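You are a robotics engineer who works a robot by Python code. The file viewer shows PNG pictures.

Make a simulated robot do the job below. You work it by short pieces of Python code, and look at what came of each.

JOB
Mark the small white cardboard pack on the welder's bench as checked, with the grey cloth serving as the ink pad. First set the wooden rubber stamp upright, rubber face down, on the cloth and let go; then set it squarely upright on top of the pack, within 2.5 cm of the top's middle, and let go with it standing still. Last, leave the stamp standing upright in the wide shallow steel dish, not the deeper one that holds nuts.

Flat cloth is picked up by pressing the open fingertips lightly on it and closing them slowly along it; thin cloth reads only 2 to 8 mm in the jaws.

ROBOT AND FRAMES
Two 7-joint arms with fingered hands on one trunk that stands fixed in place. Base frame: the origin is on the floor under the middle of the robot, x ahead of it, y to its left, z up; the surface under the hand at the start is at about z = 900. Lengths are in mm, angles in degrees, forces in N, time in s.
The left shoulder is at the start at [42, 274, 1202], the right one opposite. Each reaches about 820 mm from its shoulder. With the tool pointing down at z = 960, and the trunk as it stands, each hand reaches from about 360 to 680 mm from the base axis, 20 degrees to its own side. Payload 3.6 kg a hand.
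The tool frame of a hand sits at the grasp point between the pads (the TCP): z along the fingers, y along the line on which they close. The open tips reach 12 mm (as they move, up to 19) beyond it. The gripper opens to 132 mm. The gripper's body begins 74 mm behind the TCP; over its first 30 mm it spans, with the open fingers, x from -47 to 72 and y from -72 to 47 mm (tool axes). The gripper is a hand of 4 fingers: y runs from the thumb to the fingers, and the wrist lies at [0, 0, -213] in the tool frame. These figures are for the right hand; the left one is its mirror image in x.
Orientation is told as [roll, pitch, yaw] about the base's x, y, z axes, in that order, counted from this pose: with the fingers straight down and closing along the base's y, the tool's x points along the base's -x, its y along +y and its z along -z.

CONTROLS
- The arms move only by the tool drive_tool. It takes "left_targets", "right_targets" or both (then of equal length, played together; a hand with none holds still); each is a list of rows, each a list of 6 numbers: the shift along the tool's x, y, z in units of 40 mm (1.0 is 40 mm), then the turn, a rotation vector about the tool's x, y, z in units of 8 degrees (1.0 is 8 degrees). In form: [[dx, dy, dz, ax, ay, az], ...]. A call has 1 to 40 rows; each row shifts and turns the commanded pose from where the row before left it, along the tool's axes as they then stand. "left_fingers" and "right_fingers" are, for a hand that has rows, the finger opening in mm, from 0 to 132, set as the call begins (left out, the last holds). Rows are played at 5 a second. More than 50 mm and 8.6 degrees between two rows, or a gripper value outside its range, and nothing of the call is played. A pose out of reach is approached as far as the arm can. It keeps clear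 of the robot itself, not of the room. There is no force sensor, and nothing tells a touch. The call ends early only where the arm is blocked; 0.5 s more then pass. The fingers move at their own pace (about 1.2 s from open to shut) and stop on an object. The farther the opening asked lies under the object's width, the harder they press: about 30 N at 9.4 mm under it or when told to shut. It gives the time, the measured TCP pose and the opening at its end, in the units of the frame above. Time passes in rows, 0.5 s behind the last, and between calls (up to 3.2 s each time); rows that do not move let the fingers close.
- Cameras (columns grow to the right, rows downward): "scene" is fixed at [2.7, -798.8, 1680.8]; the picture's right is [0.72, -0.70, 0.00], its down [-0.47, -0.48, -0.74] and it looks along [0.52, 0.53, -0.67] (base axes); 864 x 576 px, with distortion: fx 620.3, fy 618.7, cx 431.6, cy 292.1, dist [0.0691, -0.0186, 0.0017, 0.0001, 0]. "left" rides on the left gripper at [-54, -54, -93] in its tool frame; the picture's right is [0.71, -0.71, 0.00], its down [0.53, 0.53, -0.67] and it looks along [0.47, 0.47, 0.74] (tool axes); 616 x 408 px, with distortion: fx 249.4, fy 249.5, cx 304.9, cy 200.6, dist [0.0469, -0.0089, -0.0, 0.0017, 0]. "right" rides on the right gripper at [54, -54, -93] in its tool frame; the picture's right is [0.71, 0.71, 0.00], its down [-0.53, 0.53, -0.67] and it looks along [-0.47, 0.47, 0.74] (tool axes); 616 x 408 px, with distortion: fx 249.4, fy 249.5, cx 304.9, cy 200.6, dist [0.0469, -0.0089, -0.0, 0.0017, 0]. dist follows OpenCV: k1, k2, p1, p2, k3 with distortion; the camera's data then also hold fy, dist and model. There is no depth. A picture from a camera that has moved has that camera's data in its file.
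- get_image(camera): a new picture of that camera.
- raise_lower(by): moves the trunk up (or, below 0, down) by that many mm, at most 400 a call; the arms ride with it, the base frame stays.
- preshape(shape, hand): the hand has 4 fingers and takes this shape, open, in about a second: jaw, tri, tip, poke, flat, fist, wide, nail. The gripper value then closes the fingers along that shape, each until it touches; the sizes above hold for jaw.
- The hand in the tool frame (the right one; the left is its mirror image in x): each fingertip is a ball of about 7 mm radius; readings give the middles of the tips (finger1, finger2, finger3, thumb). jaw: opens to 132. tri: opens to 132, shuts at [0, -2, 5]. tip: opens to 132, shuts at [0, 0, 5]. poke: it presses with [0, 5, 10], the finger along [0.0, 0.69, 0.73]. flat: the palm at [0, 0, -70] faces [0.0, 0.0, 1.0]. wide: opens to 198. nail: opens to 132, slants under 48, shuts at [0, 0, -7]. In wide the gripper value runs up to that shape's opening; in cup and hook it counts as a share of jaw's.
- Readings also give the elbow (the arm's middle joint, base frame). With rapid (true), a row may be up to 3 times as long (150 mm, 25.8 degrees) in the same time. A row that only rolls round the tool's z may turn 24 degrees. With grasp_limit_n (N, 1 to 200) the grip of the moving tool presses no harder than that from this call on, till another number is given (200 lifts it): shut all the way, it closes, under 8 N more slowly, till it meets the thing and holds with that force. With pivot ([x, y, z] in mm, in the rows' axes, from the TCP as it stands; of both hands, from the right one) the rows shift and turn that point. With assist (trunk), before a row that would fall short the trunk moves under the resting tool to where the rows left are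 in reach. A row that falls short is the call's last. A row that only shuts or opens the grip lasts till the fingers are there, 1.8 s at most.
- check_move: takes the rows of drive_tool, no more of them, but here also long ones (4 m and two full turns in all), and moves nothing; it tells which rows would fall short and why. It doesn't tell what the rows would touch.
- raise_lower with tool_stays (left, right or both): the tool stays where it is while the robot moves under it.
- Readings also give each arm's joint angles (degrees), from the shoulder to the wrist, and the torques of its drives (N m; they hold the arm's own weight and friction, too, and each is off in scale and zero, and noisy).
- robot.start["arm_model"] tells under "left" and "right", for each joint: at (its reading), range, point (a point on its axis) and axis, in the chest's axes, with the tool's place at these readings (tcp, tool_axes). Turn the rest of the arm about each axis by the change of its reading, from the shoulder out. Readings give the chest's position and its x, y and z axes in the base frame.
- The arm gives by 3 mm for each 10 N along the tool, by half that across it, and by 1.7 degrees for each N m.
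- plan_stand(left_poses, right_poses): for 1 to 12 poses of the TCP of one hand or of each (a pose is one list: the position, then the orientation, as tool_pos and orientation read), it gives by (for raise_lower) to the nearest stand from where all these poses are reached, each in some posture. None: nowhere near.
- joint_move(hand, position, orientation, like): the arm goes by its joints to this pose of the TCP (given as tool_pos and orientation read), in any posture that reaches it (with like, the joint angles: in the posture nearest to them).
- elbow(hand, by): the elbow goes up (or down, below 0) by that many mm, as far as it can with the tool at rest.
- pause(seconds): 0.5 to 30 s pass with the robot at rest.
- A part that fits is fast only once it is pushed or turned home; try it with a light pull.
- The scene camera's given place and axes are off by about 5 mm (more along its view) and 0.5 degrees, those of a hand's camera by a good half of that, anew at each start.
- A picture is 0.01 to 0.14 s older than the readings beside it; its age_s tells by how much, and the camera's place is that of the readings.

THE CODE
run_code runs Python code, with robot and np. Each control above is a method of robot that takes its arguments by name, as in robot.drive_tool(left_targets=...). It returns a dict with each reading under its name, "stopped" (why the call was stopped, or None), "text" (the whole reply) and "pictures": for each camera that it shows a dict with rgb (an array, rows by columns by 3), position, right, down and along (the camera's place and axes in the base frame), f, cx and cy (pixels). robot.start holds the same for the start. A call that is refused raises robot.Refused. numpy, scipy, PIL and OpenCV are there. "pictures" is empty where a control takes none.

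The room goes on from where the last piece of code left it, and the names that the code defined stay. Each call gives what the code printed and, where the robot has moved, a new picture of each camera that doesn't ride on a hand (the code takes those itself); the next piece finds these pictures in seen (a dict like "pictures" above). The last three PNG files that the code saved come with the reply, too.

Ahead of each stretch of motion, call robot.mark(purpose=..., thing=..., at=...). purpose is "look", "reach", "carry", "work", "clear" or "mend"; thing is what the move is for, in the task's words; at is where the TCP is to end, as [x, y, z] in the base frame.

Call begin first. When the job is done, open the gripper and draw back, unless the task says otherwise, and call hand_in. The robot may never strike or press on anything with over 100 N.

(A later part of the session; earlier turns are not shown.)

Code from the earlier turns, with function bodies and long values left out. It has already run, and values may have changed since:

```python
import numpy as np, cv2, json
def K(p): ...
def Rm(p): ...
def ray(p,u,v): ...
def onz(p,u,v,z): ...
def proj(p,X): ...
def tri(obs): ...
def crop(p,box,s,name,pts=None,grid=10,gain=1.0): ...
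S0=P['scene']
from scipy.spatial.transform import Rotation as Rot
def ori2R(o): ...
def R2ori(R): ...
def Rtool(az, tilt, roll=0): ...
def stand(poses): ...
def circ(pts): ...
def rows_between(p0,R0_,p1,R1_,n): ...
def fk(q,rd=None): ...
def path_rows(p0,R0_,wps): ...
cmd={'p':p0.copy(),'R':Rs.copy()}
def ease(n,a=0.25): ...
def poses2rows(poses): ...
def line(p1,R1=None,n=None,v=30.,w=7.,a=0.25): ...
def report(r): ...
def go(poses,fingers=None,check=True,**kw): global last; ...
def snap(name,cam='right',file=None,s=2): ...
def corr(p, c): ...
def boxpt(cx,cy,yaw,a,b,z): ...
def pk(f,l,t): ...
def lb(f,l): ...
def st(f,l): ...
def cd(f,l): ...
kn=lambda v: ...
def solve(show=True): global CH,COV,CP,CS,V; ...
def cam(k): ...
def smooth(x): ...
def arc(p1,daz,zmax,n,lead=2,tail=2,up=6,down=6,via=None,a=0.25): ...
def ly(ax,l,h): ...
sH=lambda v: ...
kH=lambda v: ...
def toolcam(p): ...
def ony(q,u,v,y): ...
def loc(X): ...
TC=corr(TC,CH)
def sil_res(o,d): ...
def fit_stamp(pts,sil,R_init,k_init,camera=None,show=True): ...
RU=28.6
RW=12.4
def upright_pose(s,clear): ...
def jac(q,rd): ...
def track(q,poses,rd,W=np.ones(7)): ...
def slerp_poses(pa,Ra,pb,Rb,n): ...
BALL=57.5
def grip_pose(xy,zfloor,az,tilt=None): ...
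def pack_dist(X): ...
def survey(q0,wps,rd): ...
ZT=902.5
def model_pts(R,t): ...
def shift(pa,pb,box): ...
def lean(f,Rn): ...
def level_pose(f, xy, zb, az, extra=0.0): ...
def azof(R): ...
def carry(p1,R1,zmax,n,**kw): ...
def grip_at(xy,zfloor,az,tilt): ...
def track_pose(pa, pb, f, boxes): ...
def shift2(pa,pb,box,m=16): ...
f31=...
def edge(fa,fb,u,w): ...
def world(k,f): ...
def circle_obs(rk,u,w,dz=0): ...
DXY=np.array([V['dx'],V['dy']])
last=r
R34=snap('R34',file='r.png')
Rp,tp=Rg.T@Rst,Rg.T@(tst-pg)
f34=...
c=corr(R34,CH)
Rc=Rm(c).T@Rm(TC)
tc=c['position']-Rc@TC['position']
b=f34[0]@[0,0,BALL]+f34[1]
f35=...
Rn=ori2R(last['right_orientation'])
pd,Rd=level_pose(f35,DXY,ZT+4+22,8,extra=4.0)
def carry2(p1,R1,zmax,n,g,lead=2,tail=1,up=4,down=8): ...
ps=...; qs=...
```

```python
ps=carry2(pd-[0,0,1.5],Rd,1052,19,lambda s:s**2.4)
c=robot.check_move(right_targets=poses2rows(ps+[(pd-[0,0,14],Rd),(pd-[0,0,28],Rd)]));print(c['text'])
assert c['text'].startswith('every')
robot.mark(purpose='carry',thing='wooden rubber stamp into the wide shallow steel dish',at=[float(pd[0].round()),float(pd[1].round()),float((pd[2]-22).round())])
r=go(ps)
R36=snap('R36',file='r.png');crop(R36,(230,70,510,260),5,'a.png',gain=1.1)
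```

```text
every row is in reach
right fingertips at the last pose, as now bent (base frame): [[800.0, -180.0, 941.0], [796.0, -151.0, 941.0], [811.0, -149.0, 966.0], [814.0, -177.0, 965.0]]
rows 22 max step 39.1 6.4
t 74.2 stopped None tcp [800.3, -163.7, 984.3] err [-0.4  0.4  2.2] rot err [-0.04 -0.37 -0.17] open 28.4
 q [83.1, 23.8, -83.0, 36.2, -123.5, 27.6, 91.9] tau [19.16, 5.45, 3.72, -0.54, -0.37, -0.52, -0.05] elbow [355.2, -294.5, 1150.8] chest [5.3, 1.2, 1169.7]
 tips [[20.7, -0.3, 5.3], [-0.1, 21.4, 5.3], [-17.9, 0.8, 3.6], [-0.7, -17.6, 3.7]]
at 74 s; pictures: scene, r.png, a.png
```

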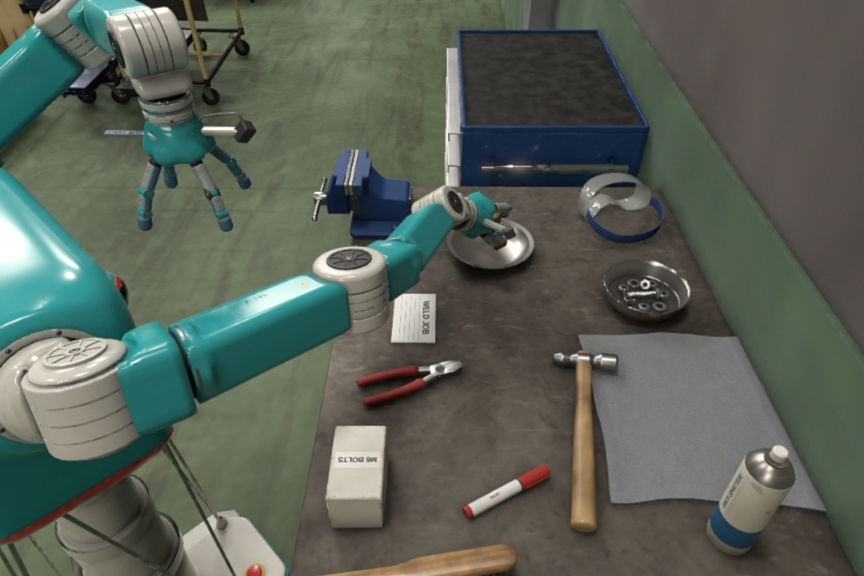

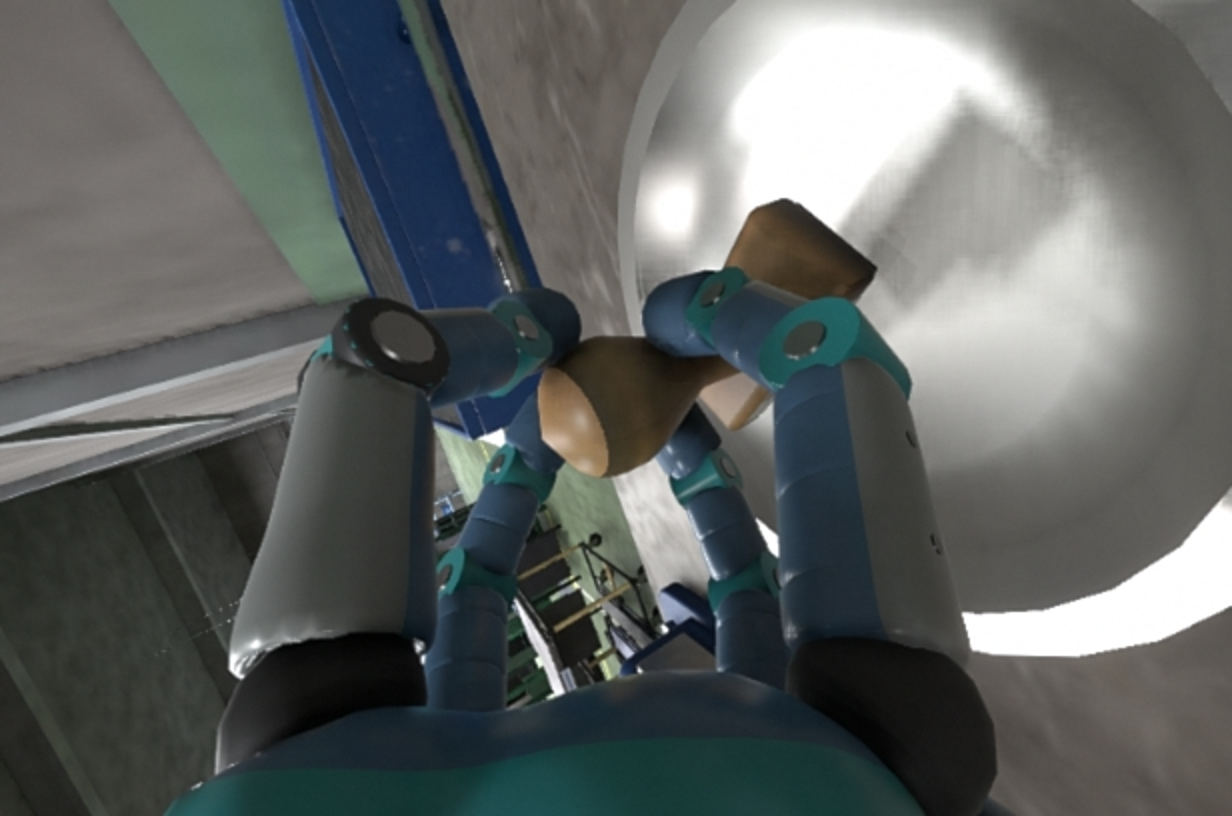

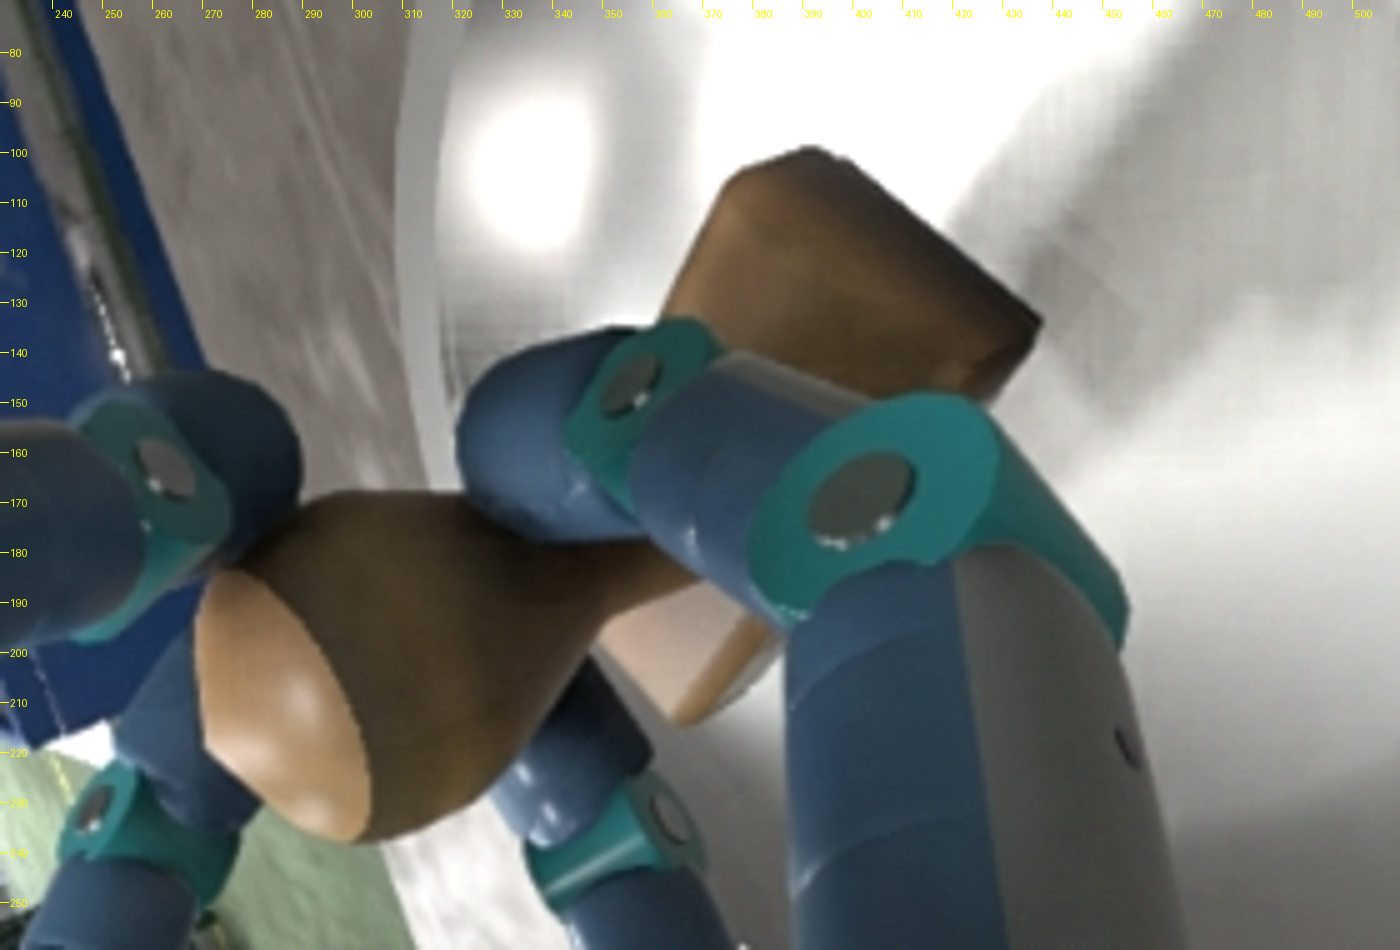

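```python
f36=fit_stamp([((0,0,78),270.3,219),((-RU,-RW,0),399,101),((-RU,RW,0),438.5,133.7),((29,12.7,16.3),366,215)],[(296,167.9),(305,167.4),(320,167.7),(302,238),(314,235),(326,228),(338,210),(351,193),(366,186.7)],f31[0],[-2,-2,-7])
Rn=ori2R(last['right_orientation']);pn=np.array(last['right_tool_pos']);print(lean(f36,Rn),(pn+Rn@f36[1]).round(1))
crop(R36,(295,0,616,340),3,'a.png',gain=1.0,grid=10)
c=corr(R36,CH);th=np.linspace(0,2*np.pi,60)
pts=np.vstack([proj(c,np.c_[V['dx']+V[k]*np.cos(th),V['dy']+V[k]*np.sin(th),np.full(60,V['zt']+V['dH'])]) for k in ('dRo','dRi')])
crop(R36,(295,0,616,340),3,'b.png',gain=1.0,grid=10,pts=pts)
```

```text
knob [-2.  -1.  -7.8] turn [-0.6  1.4  0.5] rms 0.74 res [-0.6 -0.6 -0.2 -0.4 -0.  -0.8 -1.8 -0.9  0.1  0.2  0.3  0.7 -0.   0.5
 -1.4 -1.2 -1.  -0.   0.   0. ]
lean fwd -5.4 left -0.6, long axis az 80.1 [ 800.4 -162.3  929.5]
at 74 s; pictures: a.png, b.png
```

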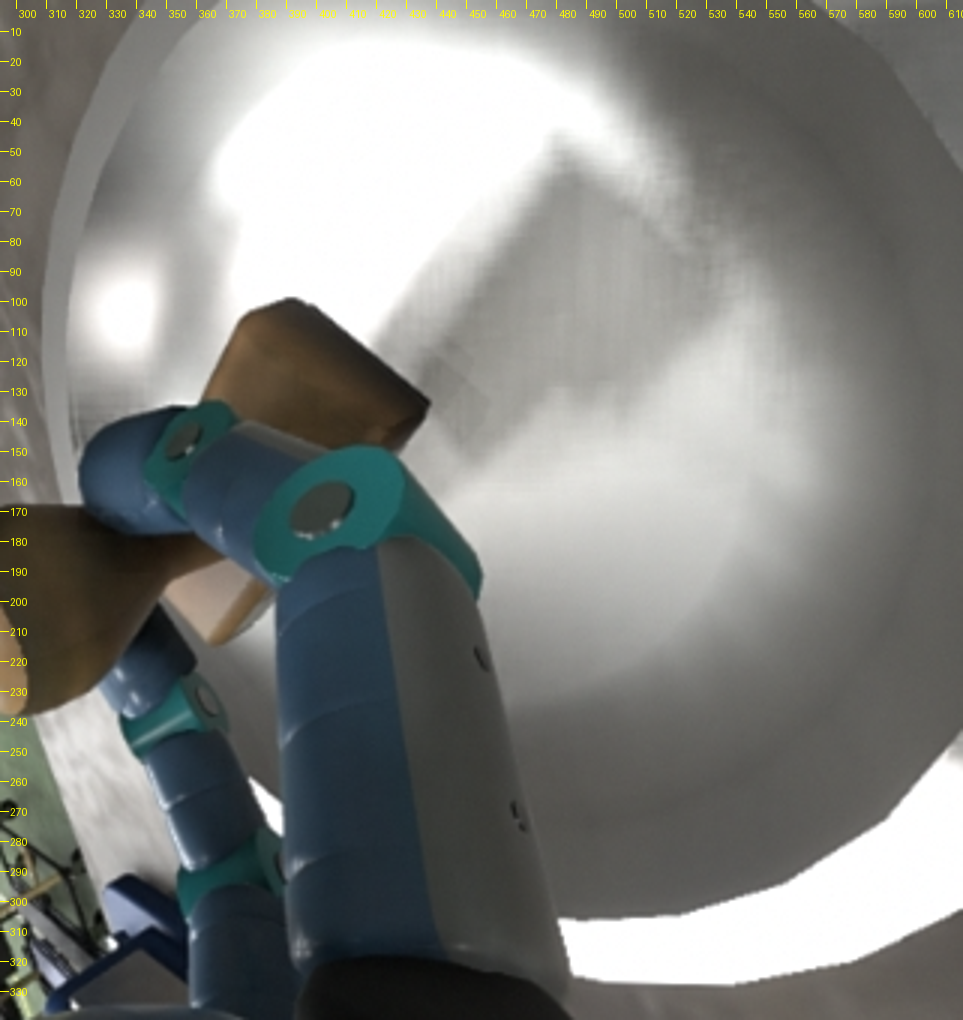

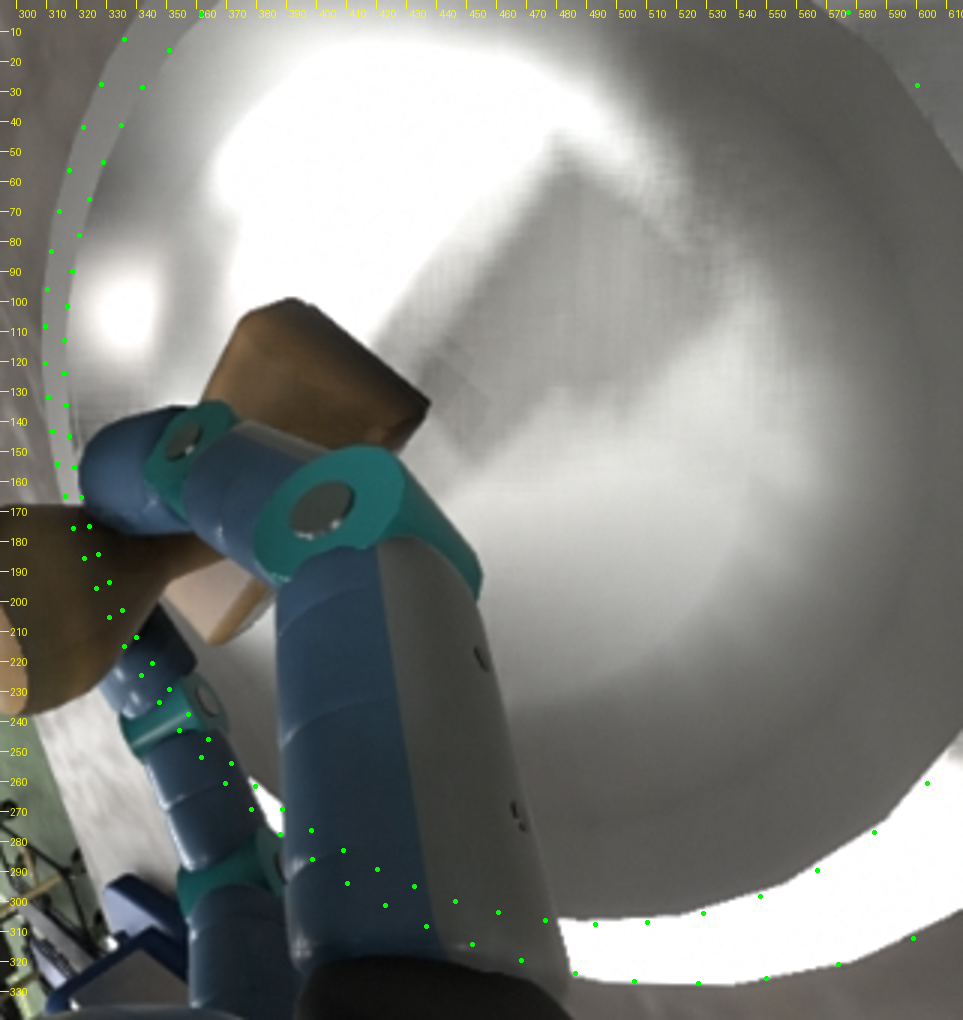

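```python
c=corr(R36,CH);Rc=Rm(c).T@Rm(TC);tc=c['position']-Rc@TC['position'];tw2=tc+Rc@f36[1];print('by camera',tw2.round(1),lean(f36,Rc),'by command',(cmd['p']+cmd['R']@f36[1]).round(1))
pd2,Rd2=level_pose(f36,DXY,907.5,8);print(pd2,np.degrees(np.arccos(-Rd2[2,2])))
for dx in (0,-2,-4):
    ps=line(pd2+[dx,0,0],Rd2,n=5)
    ck=robot.check_move(right_targets=poses2rows(ps+[(pd2+[dx,0,-2.5],Rd2),(pd2+[dx,0,-5],Rd2)]));print(dx,ck['text'].split('\n')[0])
    if ck['text'].startswith('every'): break
else: raise RuntimeError
r=go(ps)
R37=snap('R37',file='r.png');crop(R37,(230,50,530,260),4,'a.png',gain=1.0)
print('knob',shift(R36,R37,(275,190,305,230)),'corner',shift(R36,R37,(370,97,400,122)))
```

```text
by camera [ 801.1 -163.6  927.2] lean fwd -5.3 left -0.7, long axis az 80.2 by command [ 800.4 -162.6  927.2]
[ 798.26171908 -164.58182249  962.11180493] 52.86778865253065
0 every row is in reach
rows 5 max step 4.8 1.2
t 75.6 stopped None tcp [798.6, -164.3, 961.3] err [ 0.3  0.3 -0.8] rot err [ 0.01  0.05 -0.04] open 28.2
 q [82.8, 18.3, -79.4, 24.7, -109.7, 29.8, 72.9] tau [20.19, 4.79, 3.08, -0.75, -0.16, -0.52, -0.1] elbow [354.0, -265.5, 1141.0] chest [5.3, 1.3, 1169.7]
 tips [[20.7, -0.3, 5.3], [-0.1, 21.4, 5.3], [-17.9, 0.8, 3.6], [-0.7, -17.6, 3.7]]
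knob (1.6, 0.8, 0.99) corner (-0.4, -0.8, 0.99)
at 76 s; pictures: scene, r.png, a.png
```

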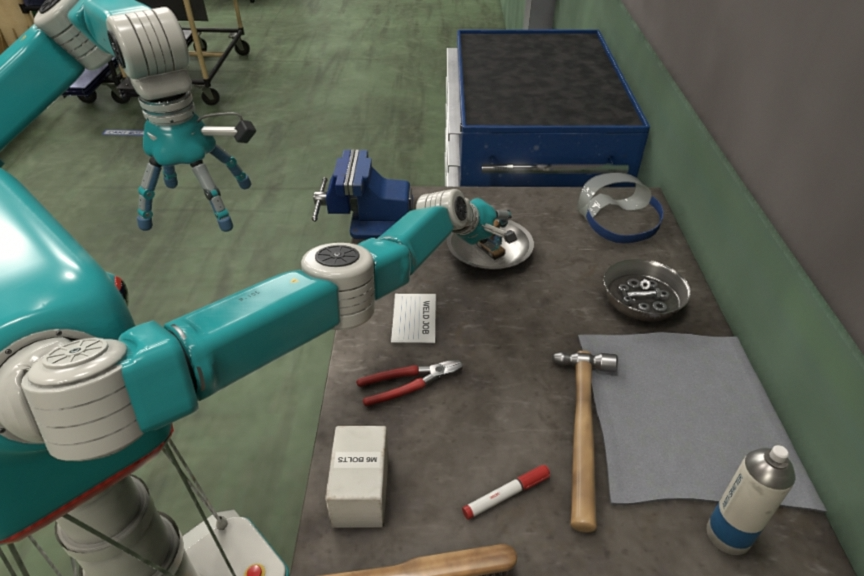

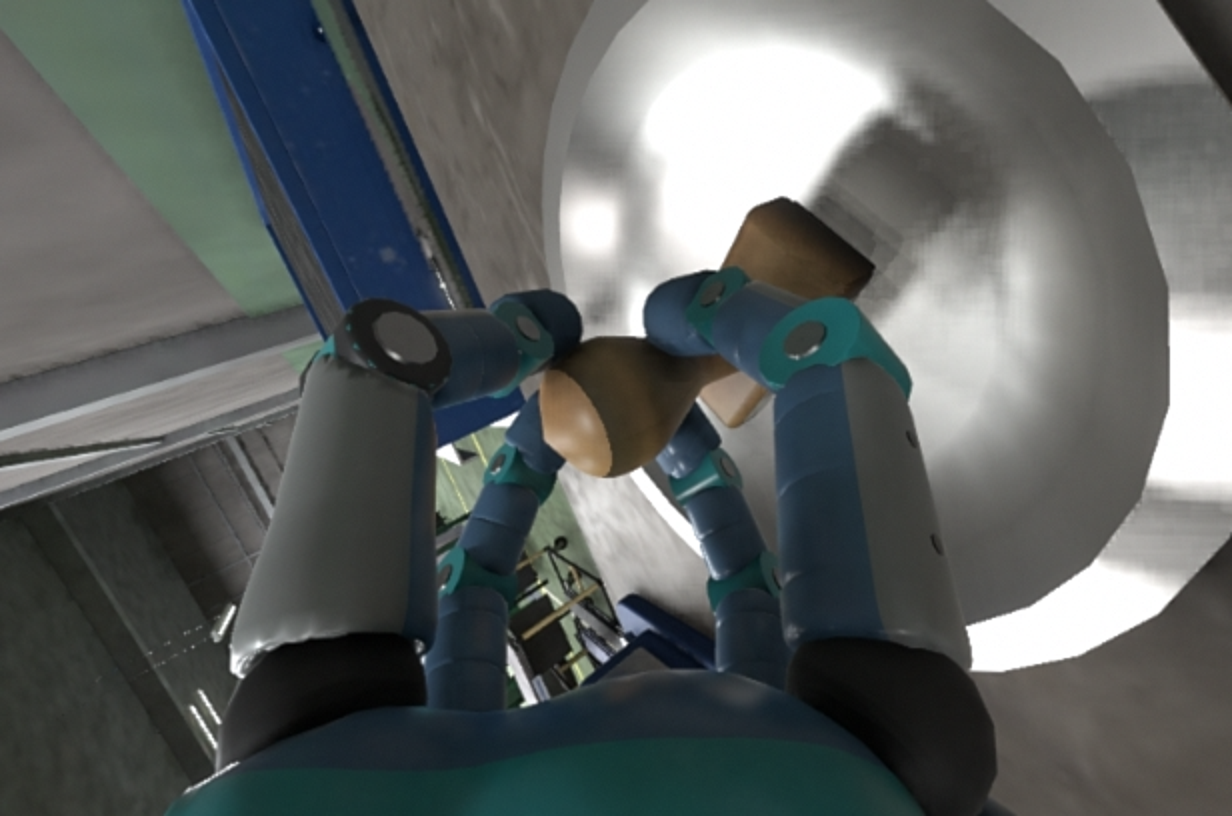

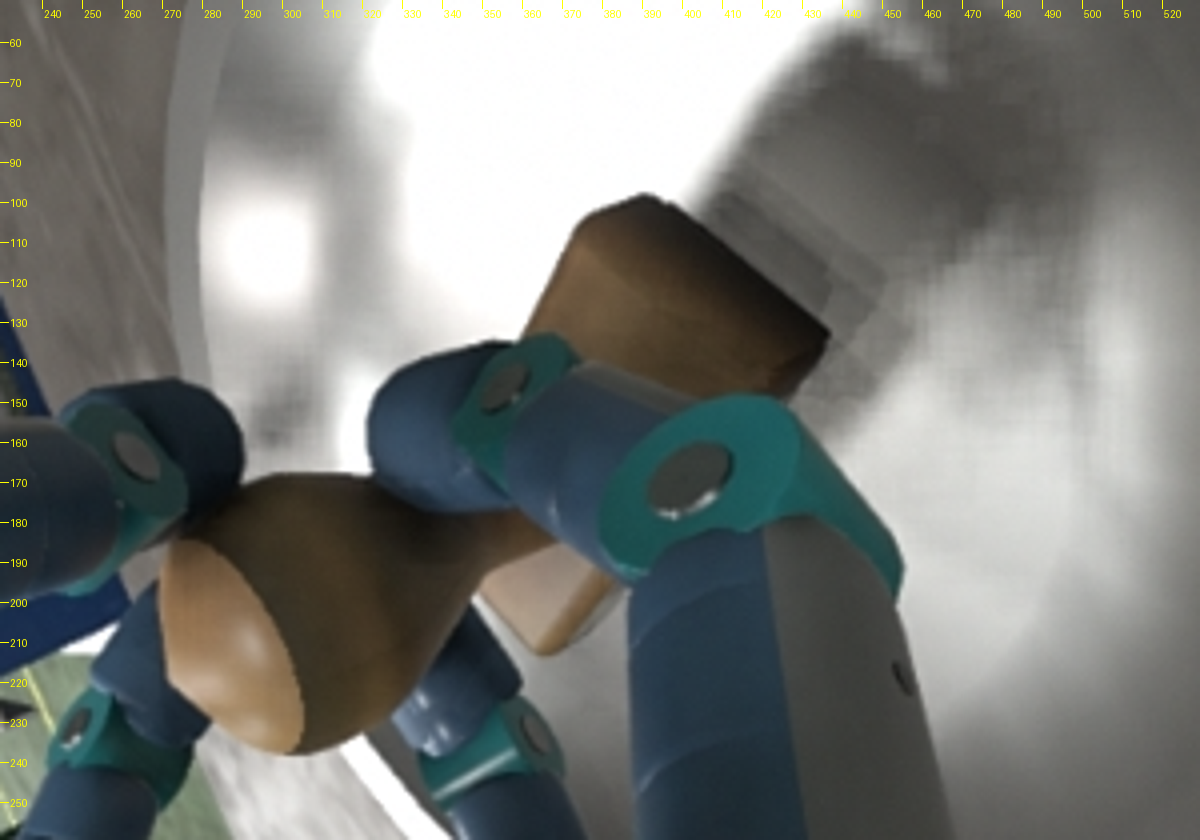

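```python
prev=R37
for i in range(3):
    r=go([(cmd['p']+[0,0,-1.5],cmd['R'])],check=False)
    cur=snap('R38_%d'%i)
    k=shift(prev,cur,(275,190,305,230));cn=shift(prev,cur,(370,97,400,122));rimsh=shift(prev,cur,(266,90,286,130))
    print('knob',k,'corner',cn,'rim',rimsh);prev=cur
    if cn[0]<=-0.9 or k[0]<=-0.6 or r['right_joint torques'][5]>-0.38: break
crop(cur,(230,50,530,260),4,'a.png',gain=1.0)
```

```text
rows 1 max step 1.5 0.0
t 76.0 stopped None tcp [797.8, -164.5, 961.8] err [-0.5  0.1  1.2] rot err [-0.24 -0.02 -0.15] open 28.2
 q [82.7, 18.3, -79.6, 24.9, -109.9, 29.8, 73.3] tau [19.24, 5.6, 2.81, -0.42, -0.28, -0.7, -0.05] elbow [354.0, -265.5, 1141.0] chest [5.3, 1.3, 1169.7]
 tips [[20.7, -0.3, 5.3], [-0.1, 21.4, 5.3], [-17.9, 0.8, 3.6], [-0.7, -17.6, 3.7]]
knob (0.0, 0.0, 1.0) corner (0.0, 0.0, 1.0) rim (-1.0, -1.0, 1.0)
rows 1 max step 1.5 0.0
t 76.9 stopped None tcp [799.2, -163.8, 959.9] err [0.9 0.8 0.8] rot err [ 0.04 -0.14 -0.15] open 28.3
 q [82.6, 17.7, -79.2, 23.6, -109.3, 29.5, 72.2] tau [19.02, 5.13, 2.69, -0.41, -0.28, -0.54, -0.08] elbow [352.4, -264.2, 1139.5] chest [5.2, 1.2, 1169.7]
 tips [[20.7, -0.3, 5.3], [-0.1, 21.4, 5.3], [-17.9, 0.8, 3.6], [-0.7, -17.6, 3.7]]
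knob (0.2, 0.0, 1.0) corner (-0.2, -0.2, 1.0) rim (-1.2, 1.0, 1.0)
rows 1 max step 1.5 0.0
t 77.6 stopped None tcp [799.5, -162.7, 958.4] err [1.2 1.9 0.8] rot err [ 0.04 -0.14 -0.15] open 28.3
 q [82.3, 16.4, -79.1, 21.2, -107.7, 28.7, 69.9] tau [18.55, 4.84, 2.66, -0.56, -0.11, -0.39, -0.08] elbow [353.5, -257.3, 1142.5] chest [6.9, -0.9, 1172.6]
 tips [[21.0, 0.0, 5.1], [0.3, 20.9, 4.1], [-17.9, 0.8, 3.6], [-0.7, -17.6, 3.7]]
knob (-2.8, -0.2, 0.99) corner (1.4, 1.4, 0.99) rim (-1.6, 2.2, 1.0)
at 78 s; pictures: scene, a.png
```

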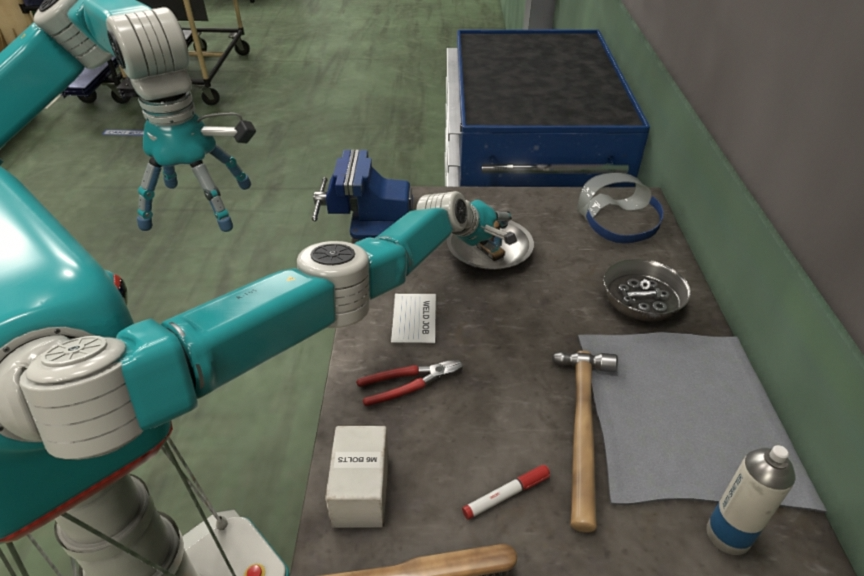

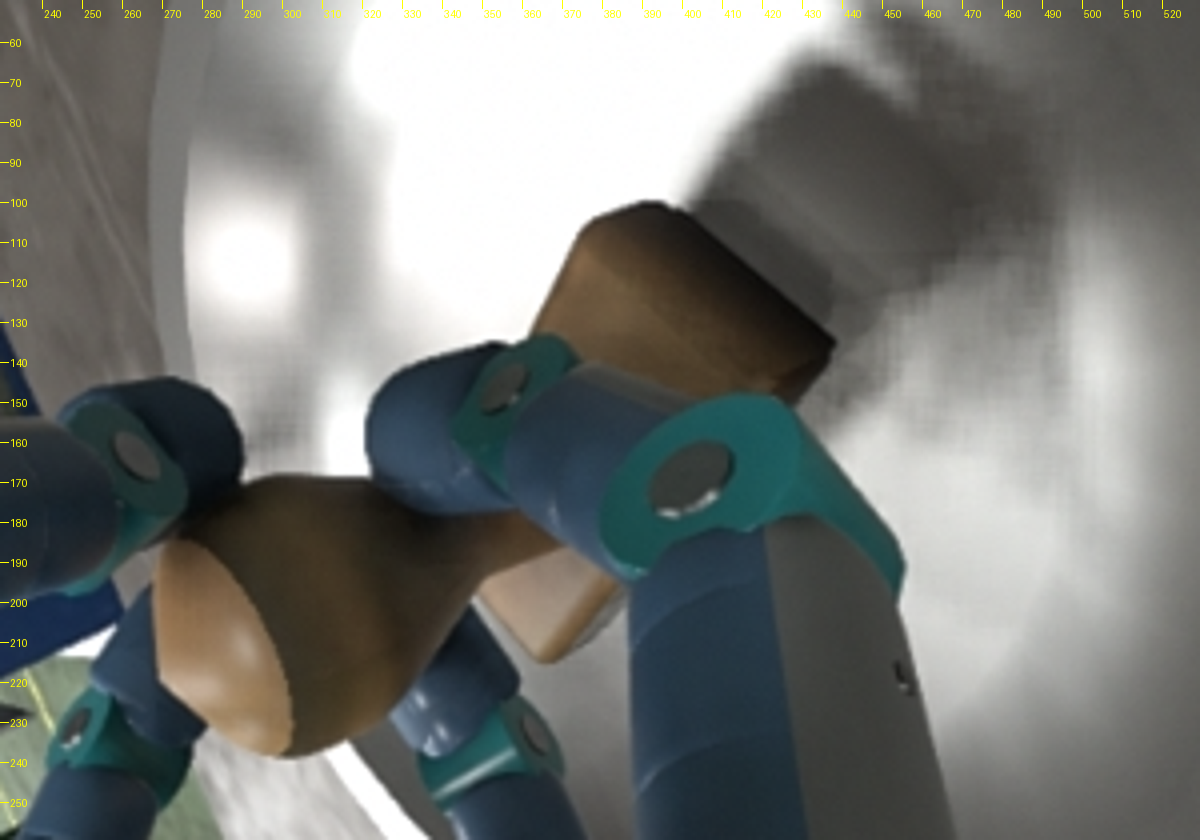

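```python
pa=cmd['p'].copy();Ra=cmd['R'].copy();zt_=Ra[:,2]
ps=[(pa.copy(),Ra.copy())]
for s in ease(9):
    ps.append((pa-zt_*190*s+np.array([0,0,35])*s*s,Ra.copy()))
robot.mark(purpose='clear',thing='wooden rubber stamp standing in the wide shallow steel dish',at=[float(x) for x in ps[-1][0].round()])
r=go(ps,fingers=62)
R39=snap('R39',file='r.png')
S7=snap('S7','scene');crop(S7,(435,195,545,280),10,'a.png',grid=5,gain=1.2)
```

```text
rows 10 max step 30.6 0.0
t 81.0 stopped None tcp [647.9, -185.3, 1106.6] err [-0.4  0.4 -0.7] rot err [ 0.04 -0.14 -0.15] open 62.0
 q [92.9, 56.4, -82.5, 97.1, -127.3, 55.5, 113.8] tau [15.84, 4.28, 6.34, -1.15, -0.42, -0.16, -0.11] elbow [304.9, -440.2, 1264.1] chest [5.3, 1.2, 1178.9]
 tips [[38.3, -0.2, 5.1], [0.1, 37.5, 4.7], [-38.5, 0.4, 6.2], [0.2, -37.8, 5.1]]
at 81 s; pictures: scene, r.png, a.png
```

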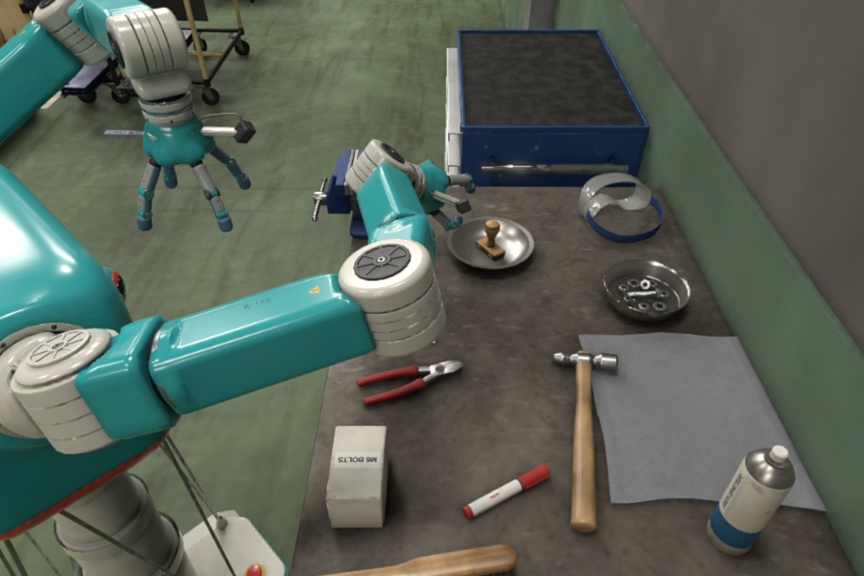

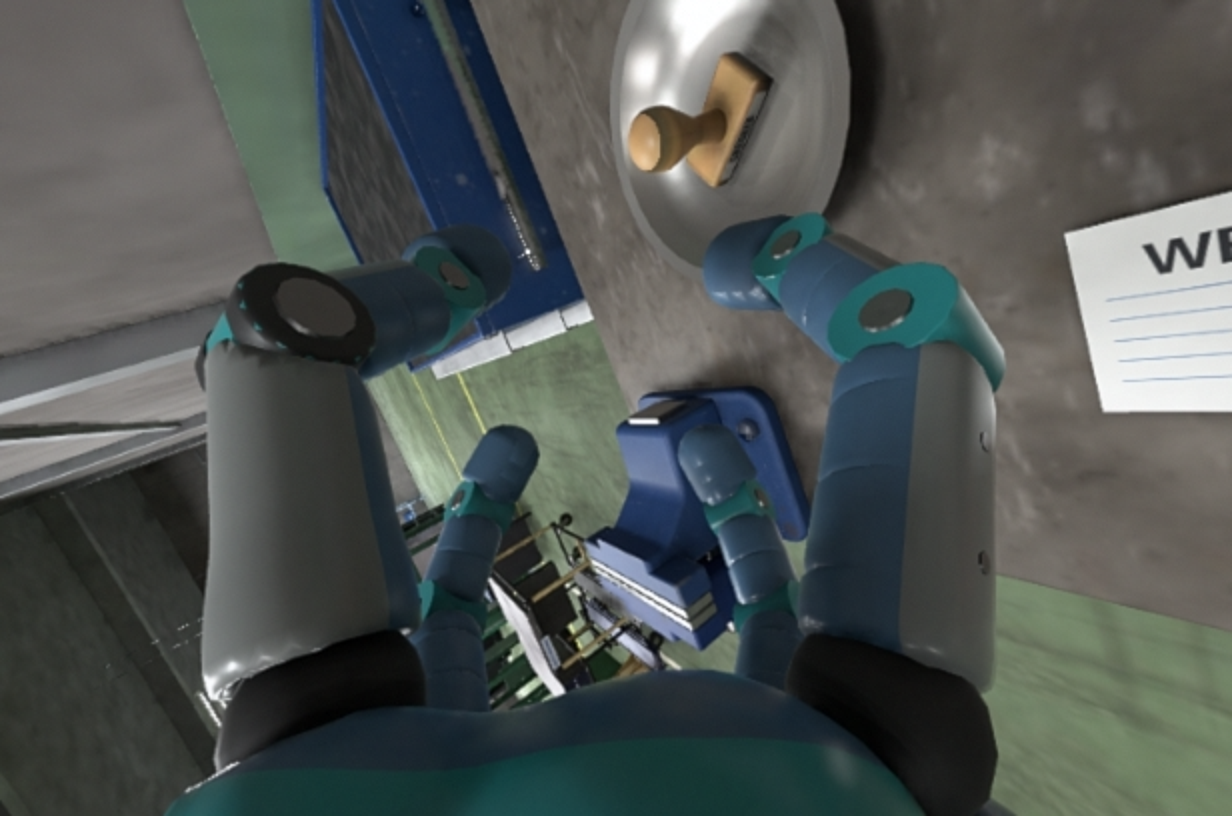

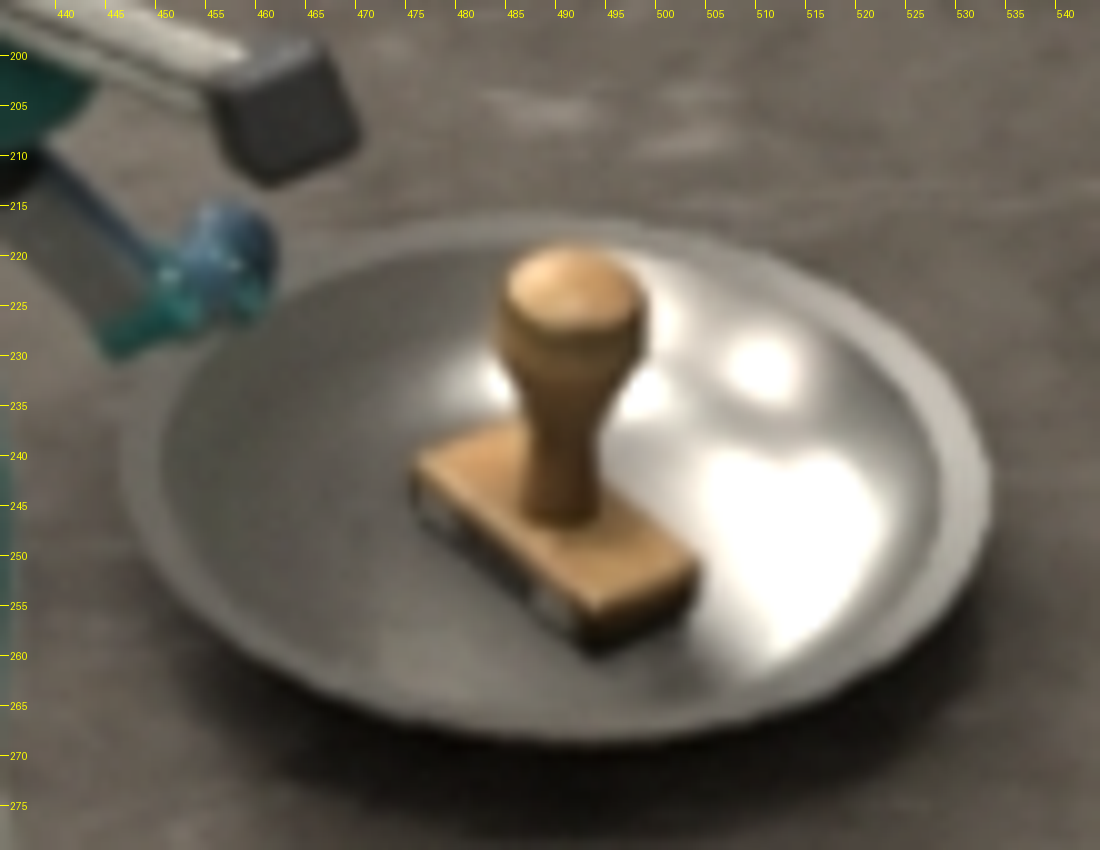

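```python
Rw=Rot.from_euler('z',80,degrees=True).as_matrix();tw=np.r_[DXY,905]
c=corr(R39,CH);cs=cam('S0')
print('knob',tri([(c,328.5,69),(cs,491.7,226.3)]),'neck foot',tri([(c,356,62.5),(cs,490.5,244.5)]))
crop(R39,(300,10,410,110),10,'a.png',grid=10,pts=proj(c,model_pts(Rw,tw)))
for nm,b in {'pack':(325,422,390,530),'hammer head':(565,348,620,372),'hammer end':(565,500,600,535),'pliers':(355,358,465,406),'marker':(460,462,552,520),'can':(705,445,797,555),'nuts dish':(600,258,692,322),'shallow dish':(505,235,540,272),'goggles':(578,172,665,243),'brush':(440,543,520,566),'cloth near corner':(602,485,630,510),'cloth far corner':(720,328,745,350),'cloth right corner':(800,490,832,518)}.items():
    print(nm,shift(S0,S7,b))
```

```text
knob (array([ 791.4, -167.6,  968.6]), [0.2, 0.2]) neck foot (array([ 798.6, -163.5,  918.5]), [0.8, 0.8])
pack (0.0, 0.2, 0.97)
hammer head (0.0, 0.0, 1.0)
hammer end (0.2, 0.0, 1.0)
pliers (0.0, 0.0, 0.92)
marker (0.2, 0.0, 0.99)
can (0.0, 0.0, 1.0)
nuts dish (0.0, 0.0, 1.0)
shallow dish (0.0, 0.0, 1.0)
goggles (0.0, 0.0, 1.0)
brush (0.2, 0.0, 0.98)
cloth near corner (0.0, 0.0, 1.0)
cloth far corner (0.0, 0.0, 1.0)
cloth right corner (0.0, 0.0, 1.0)
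at 81 s; pictures: a.png
```

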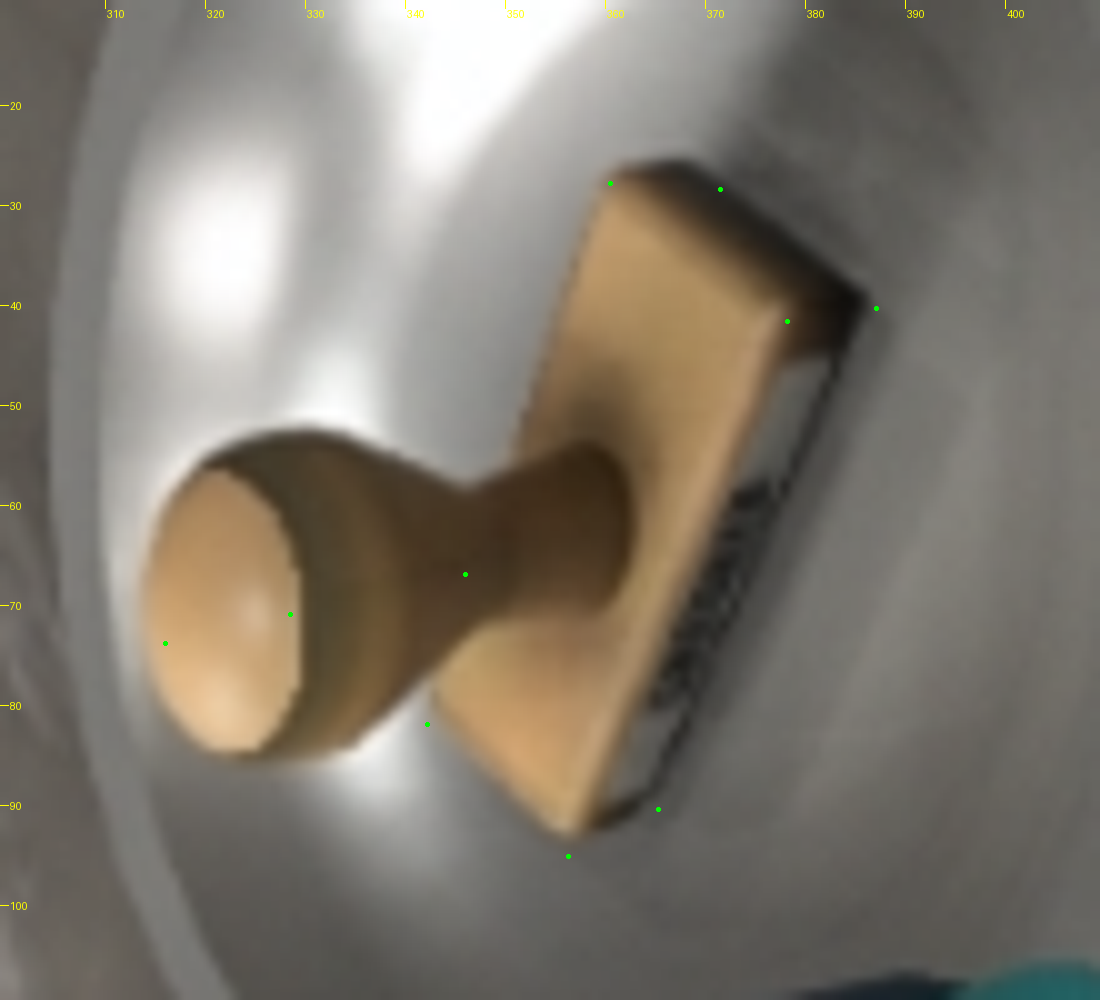

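Request:
hand_in()

```text
Handed in.
```

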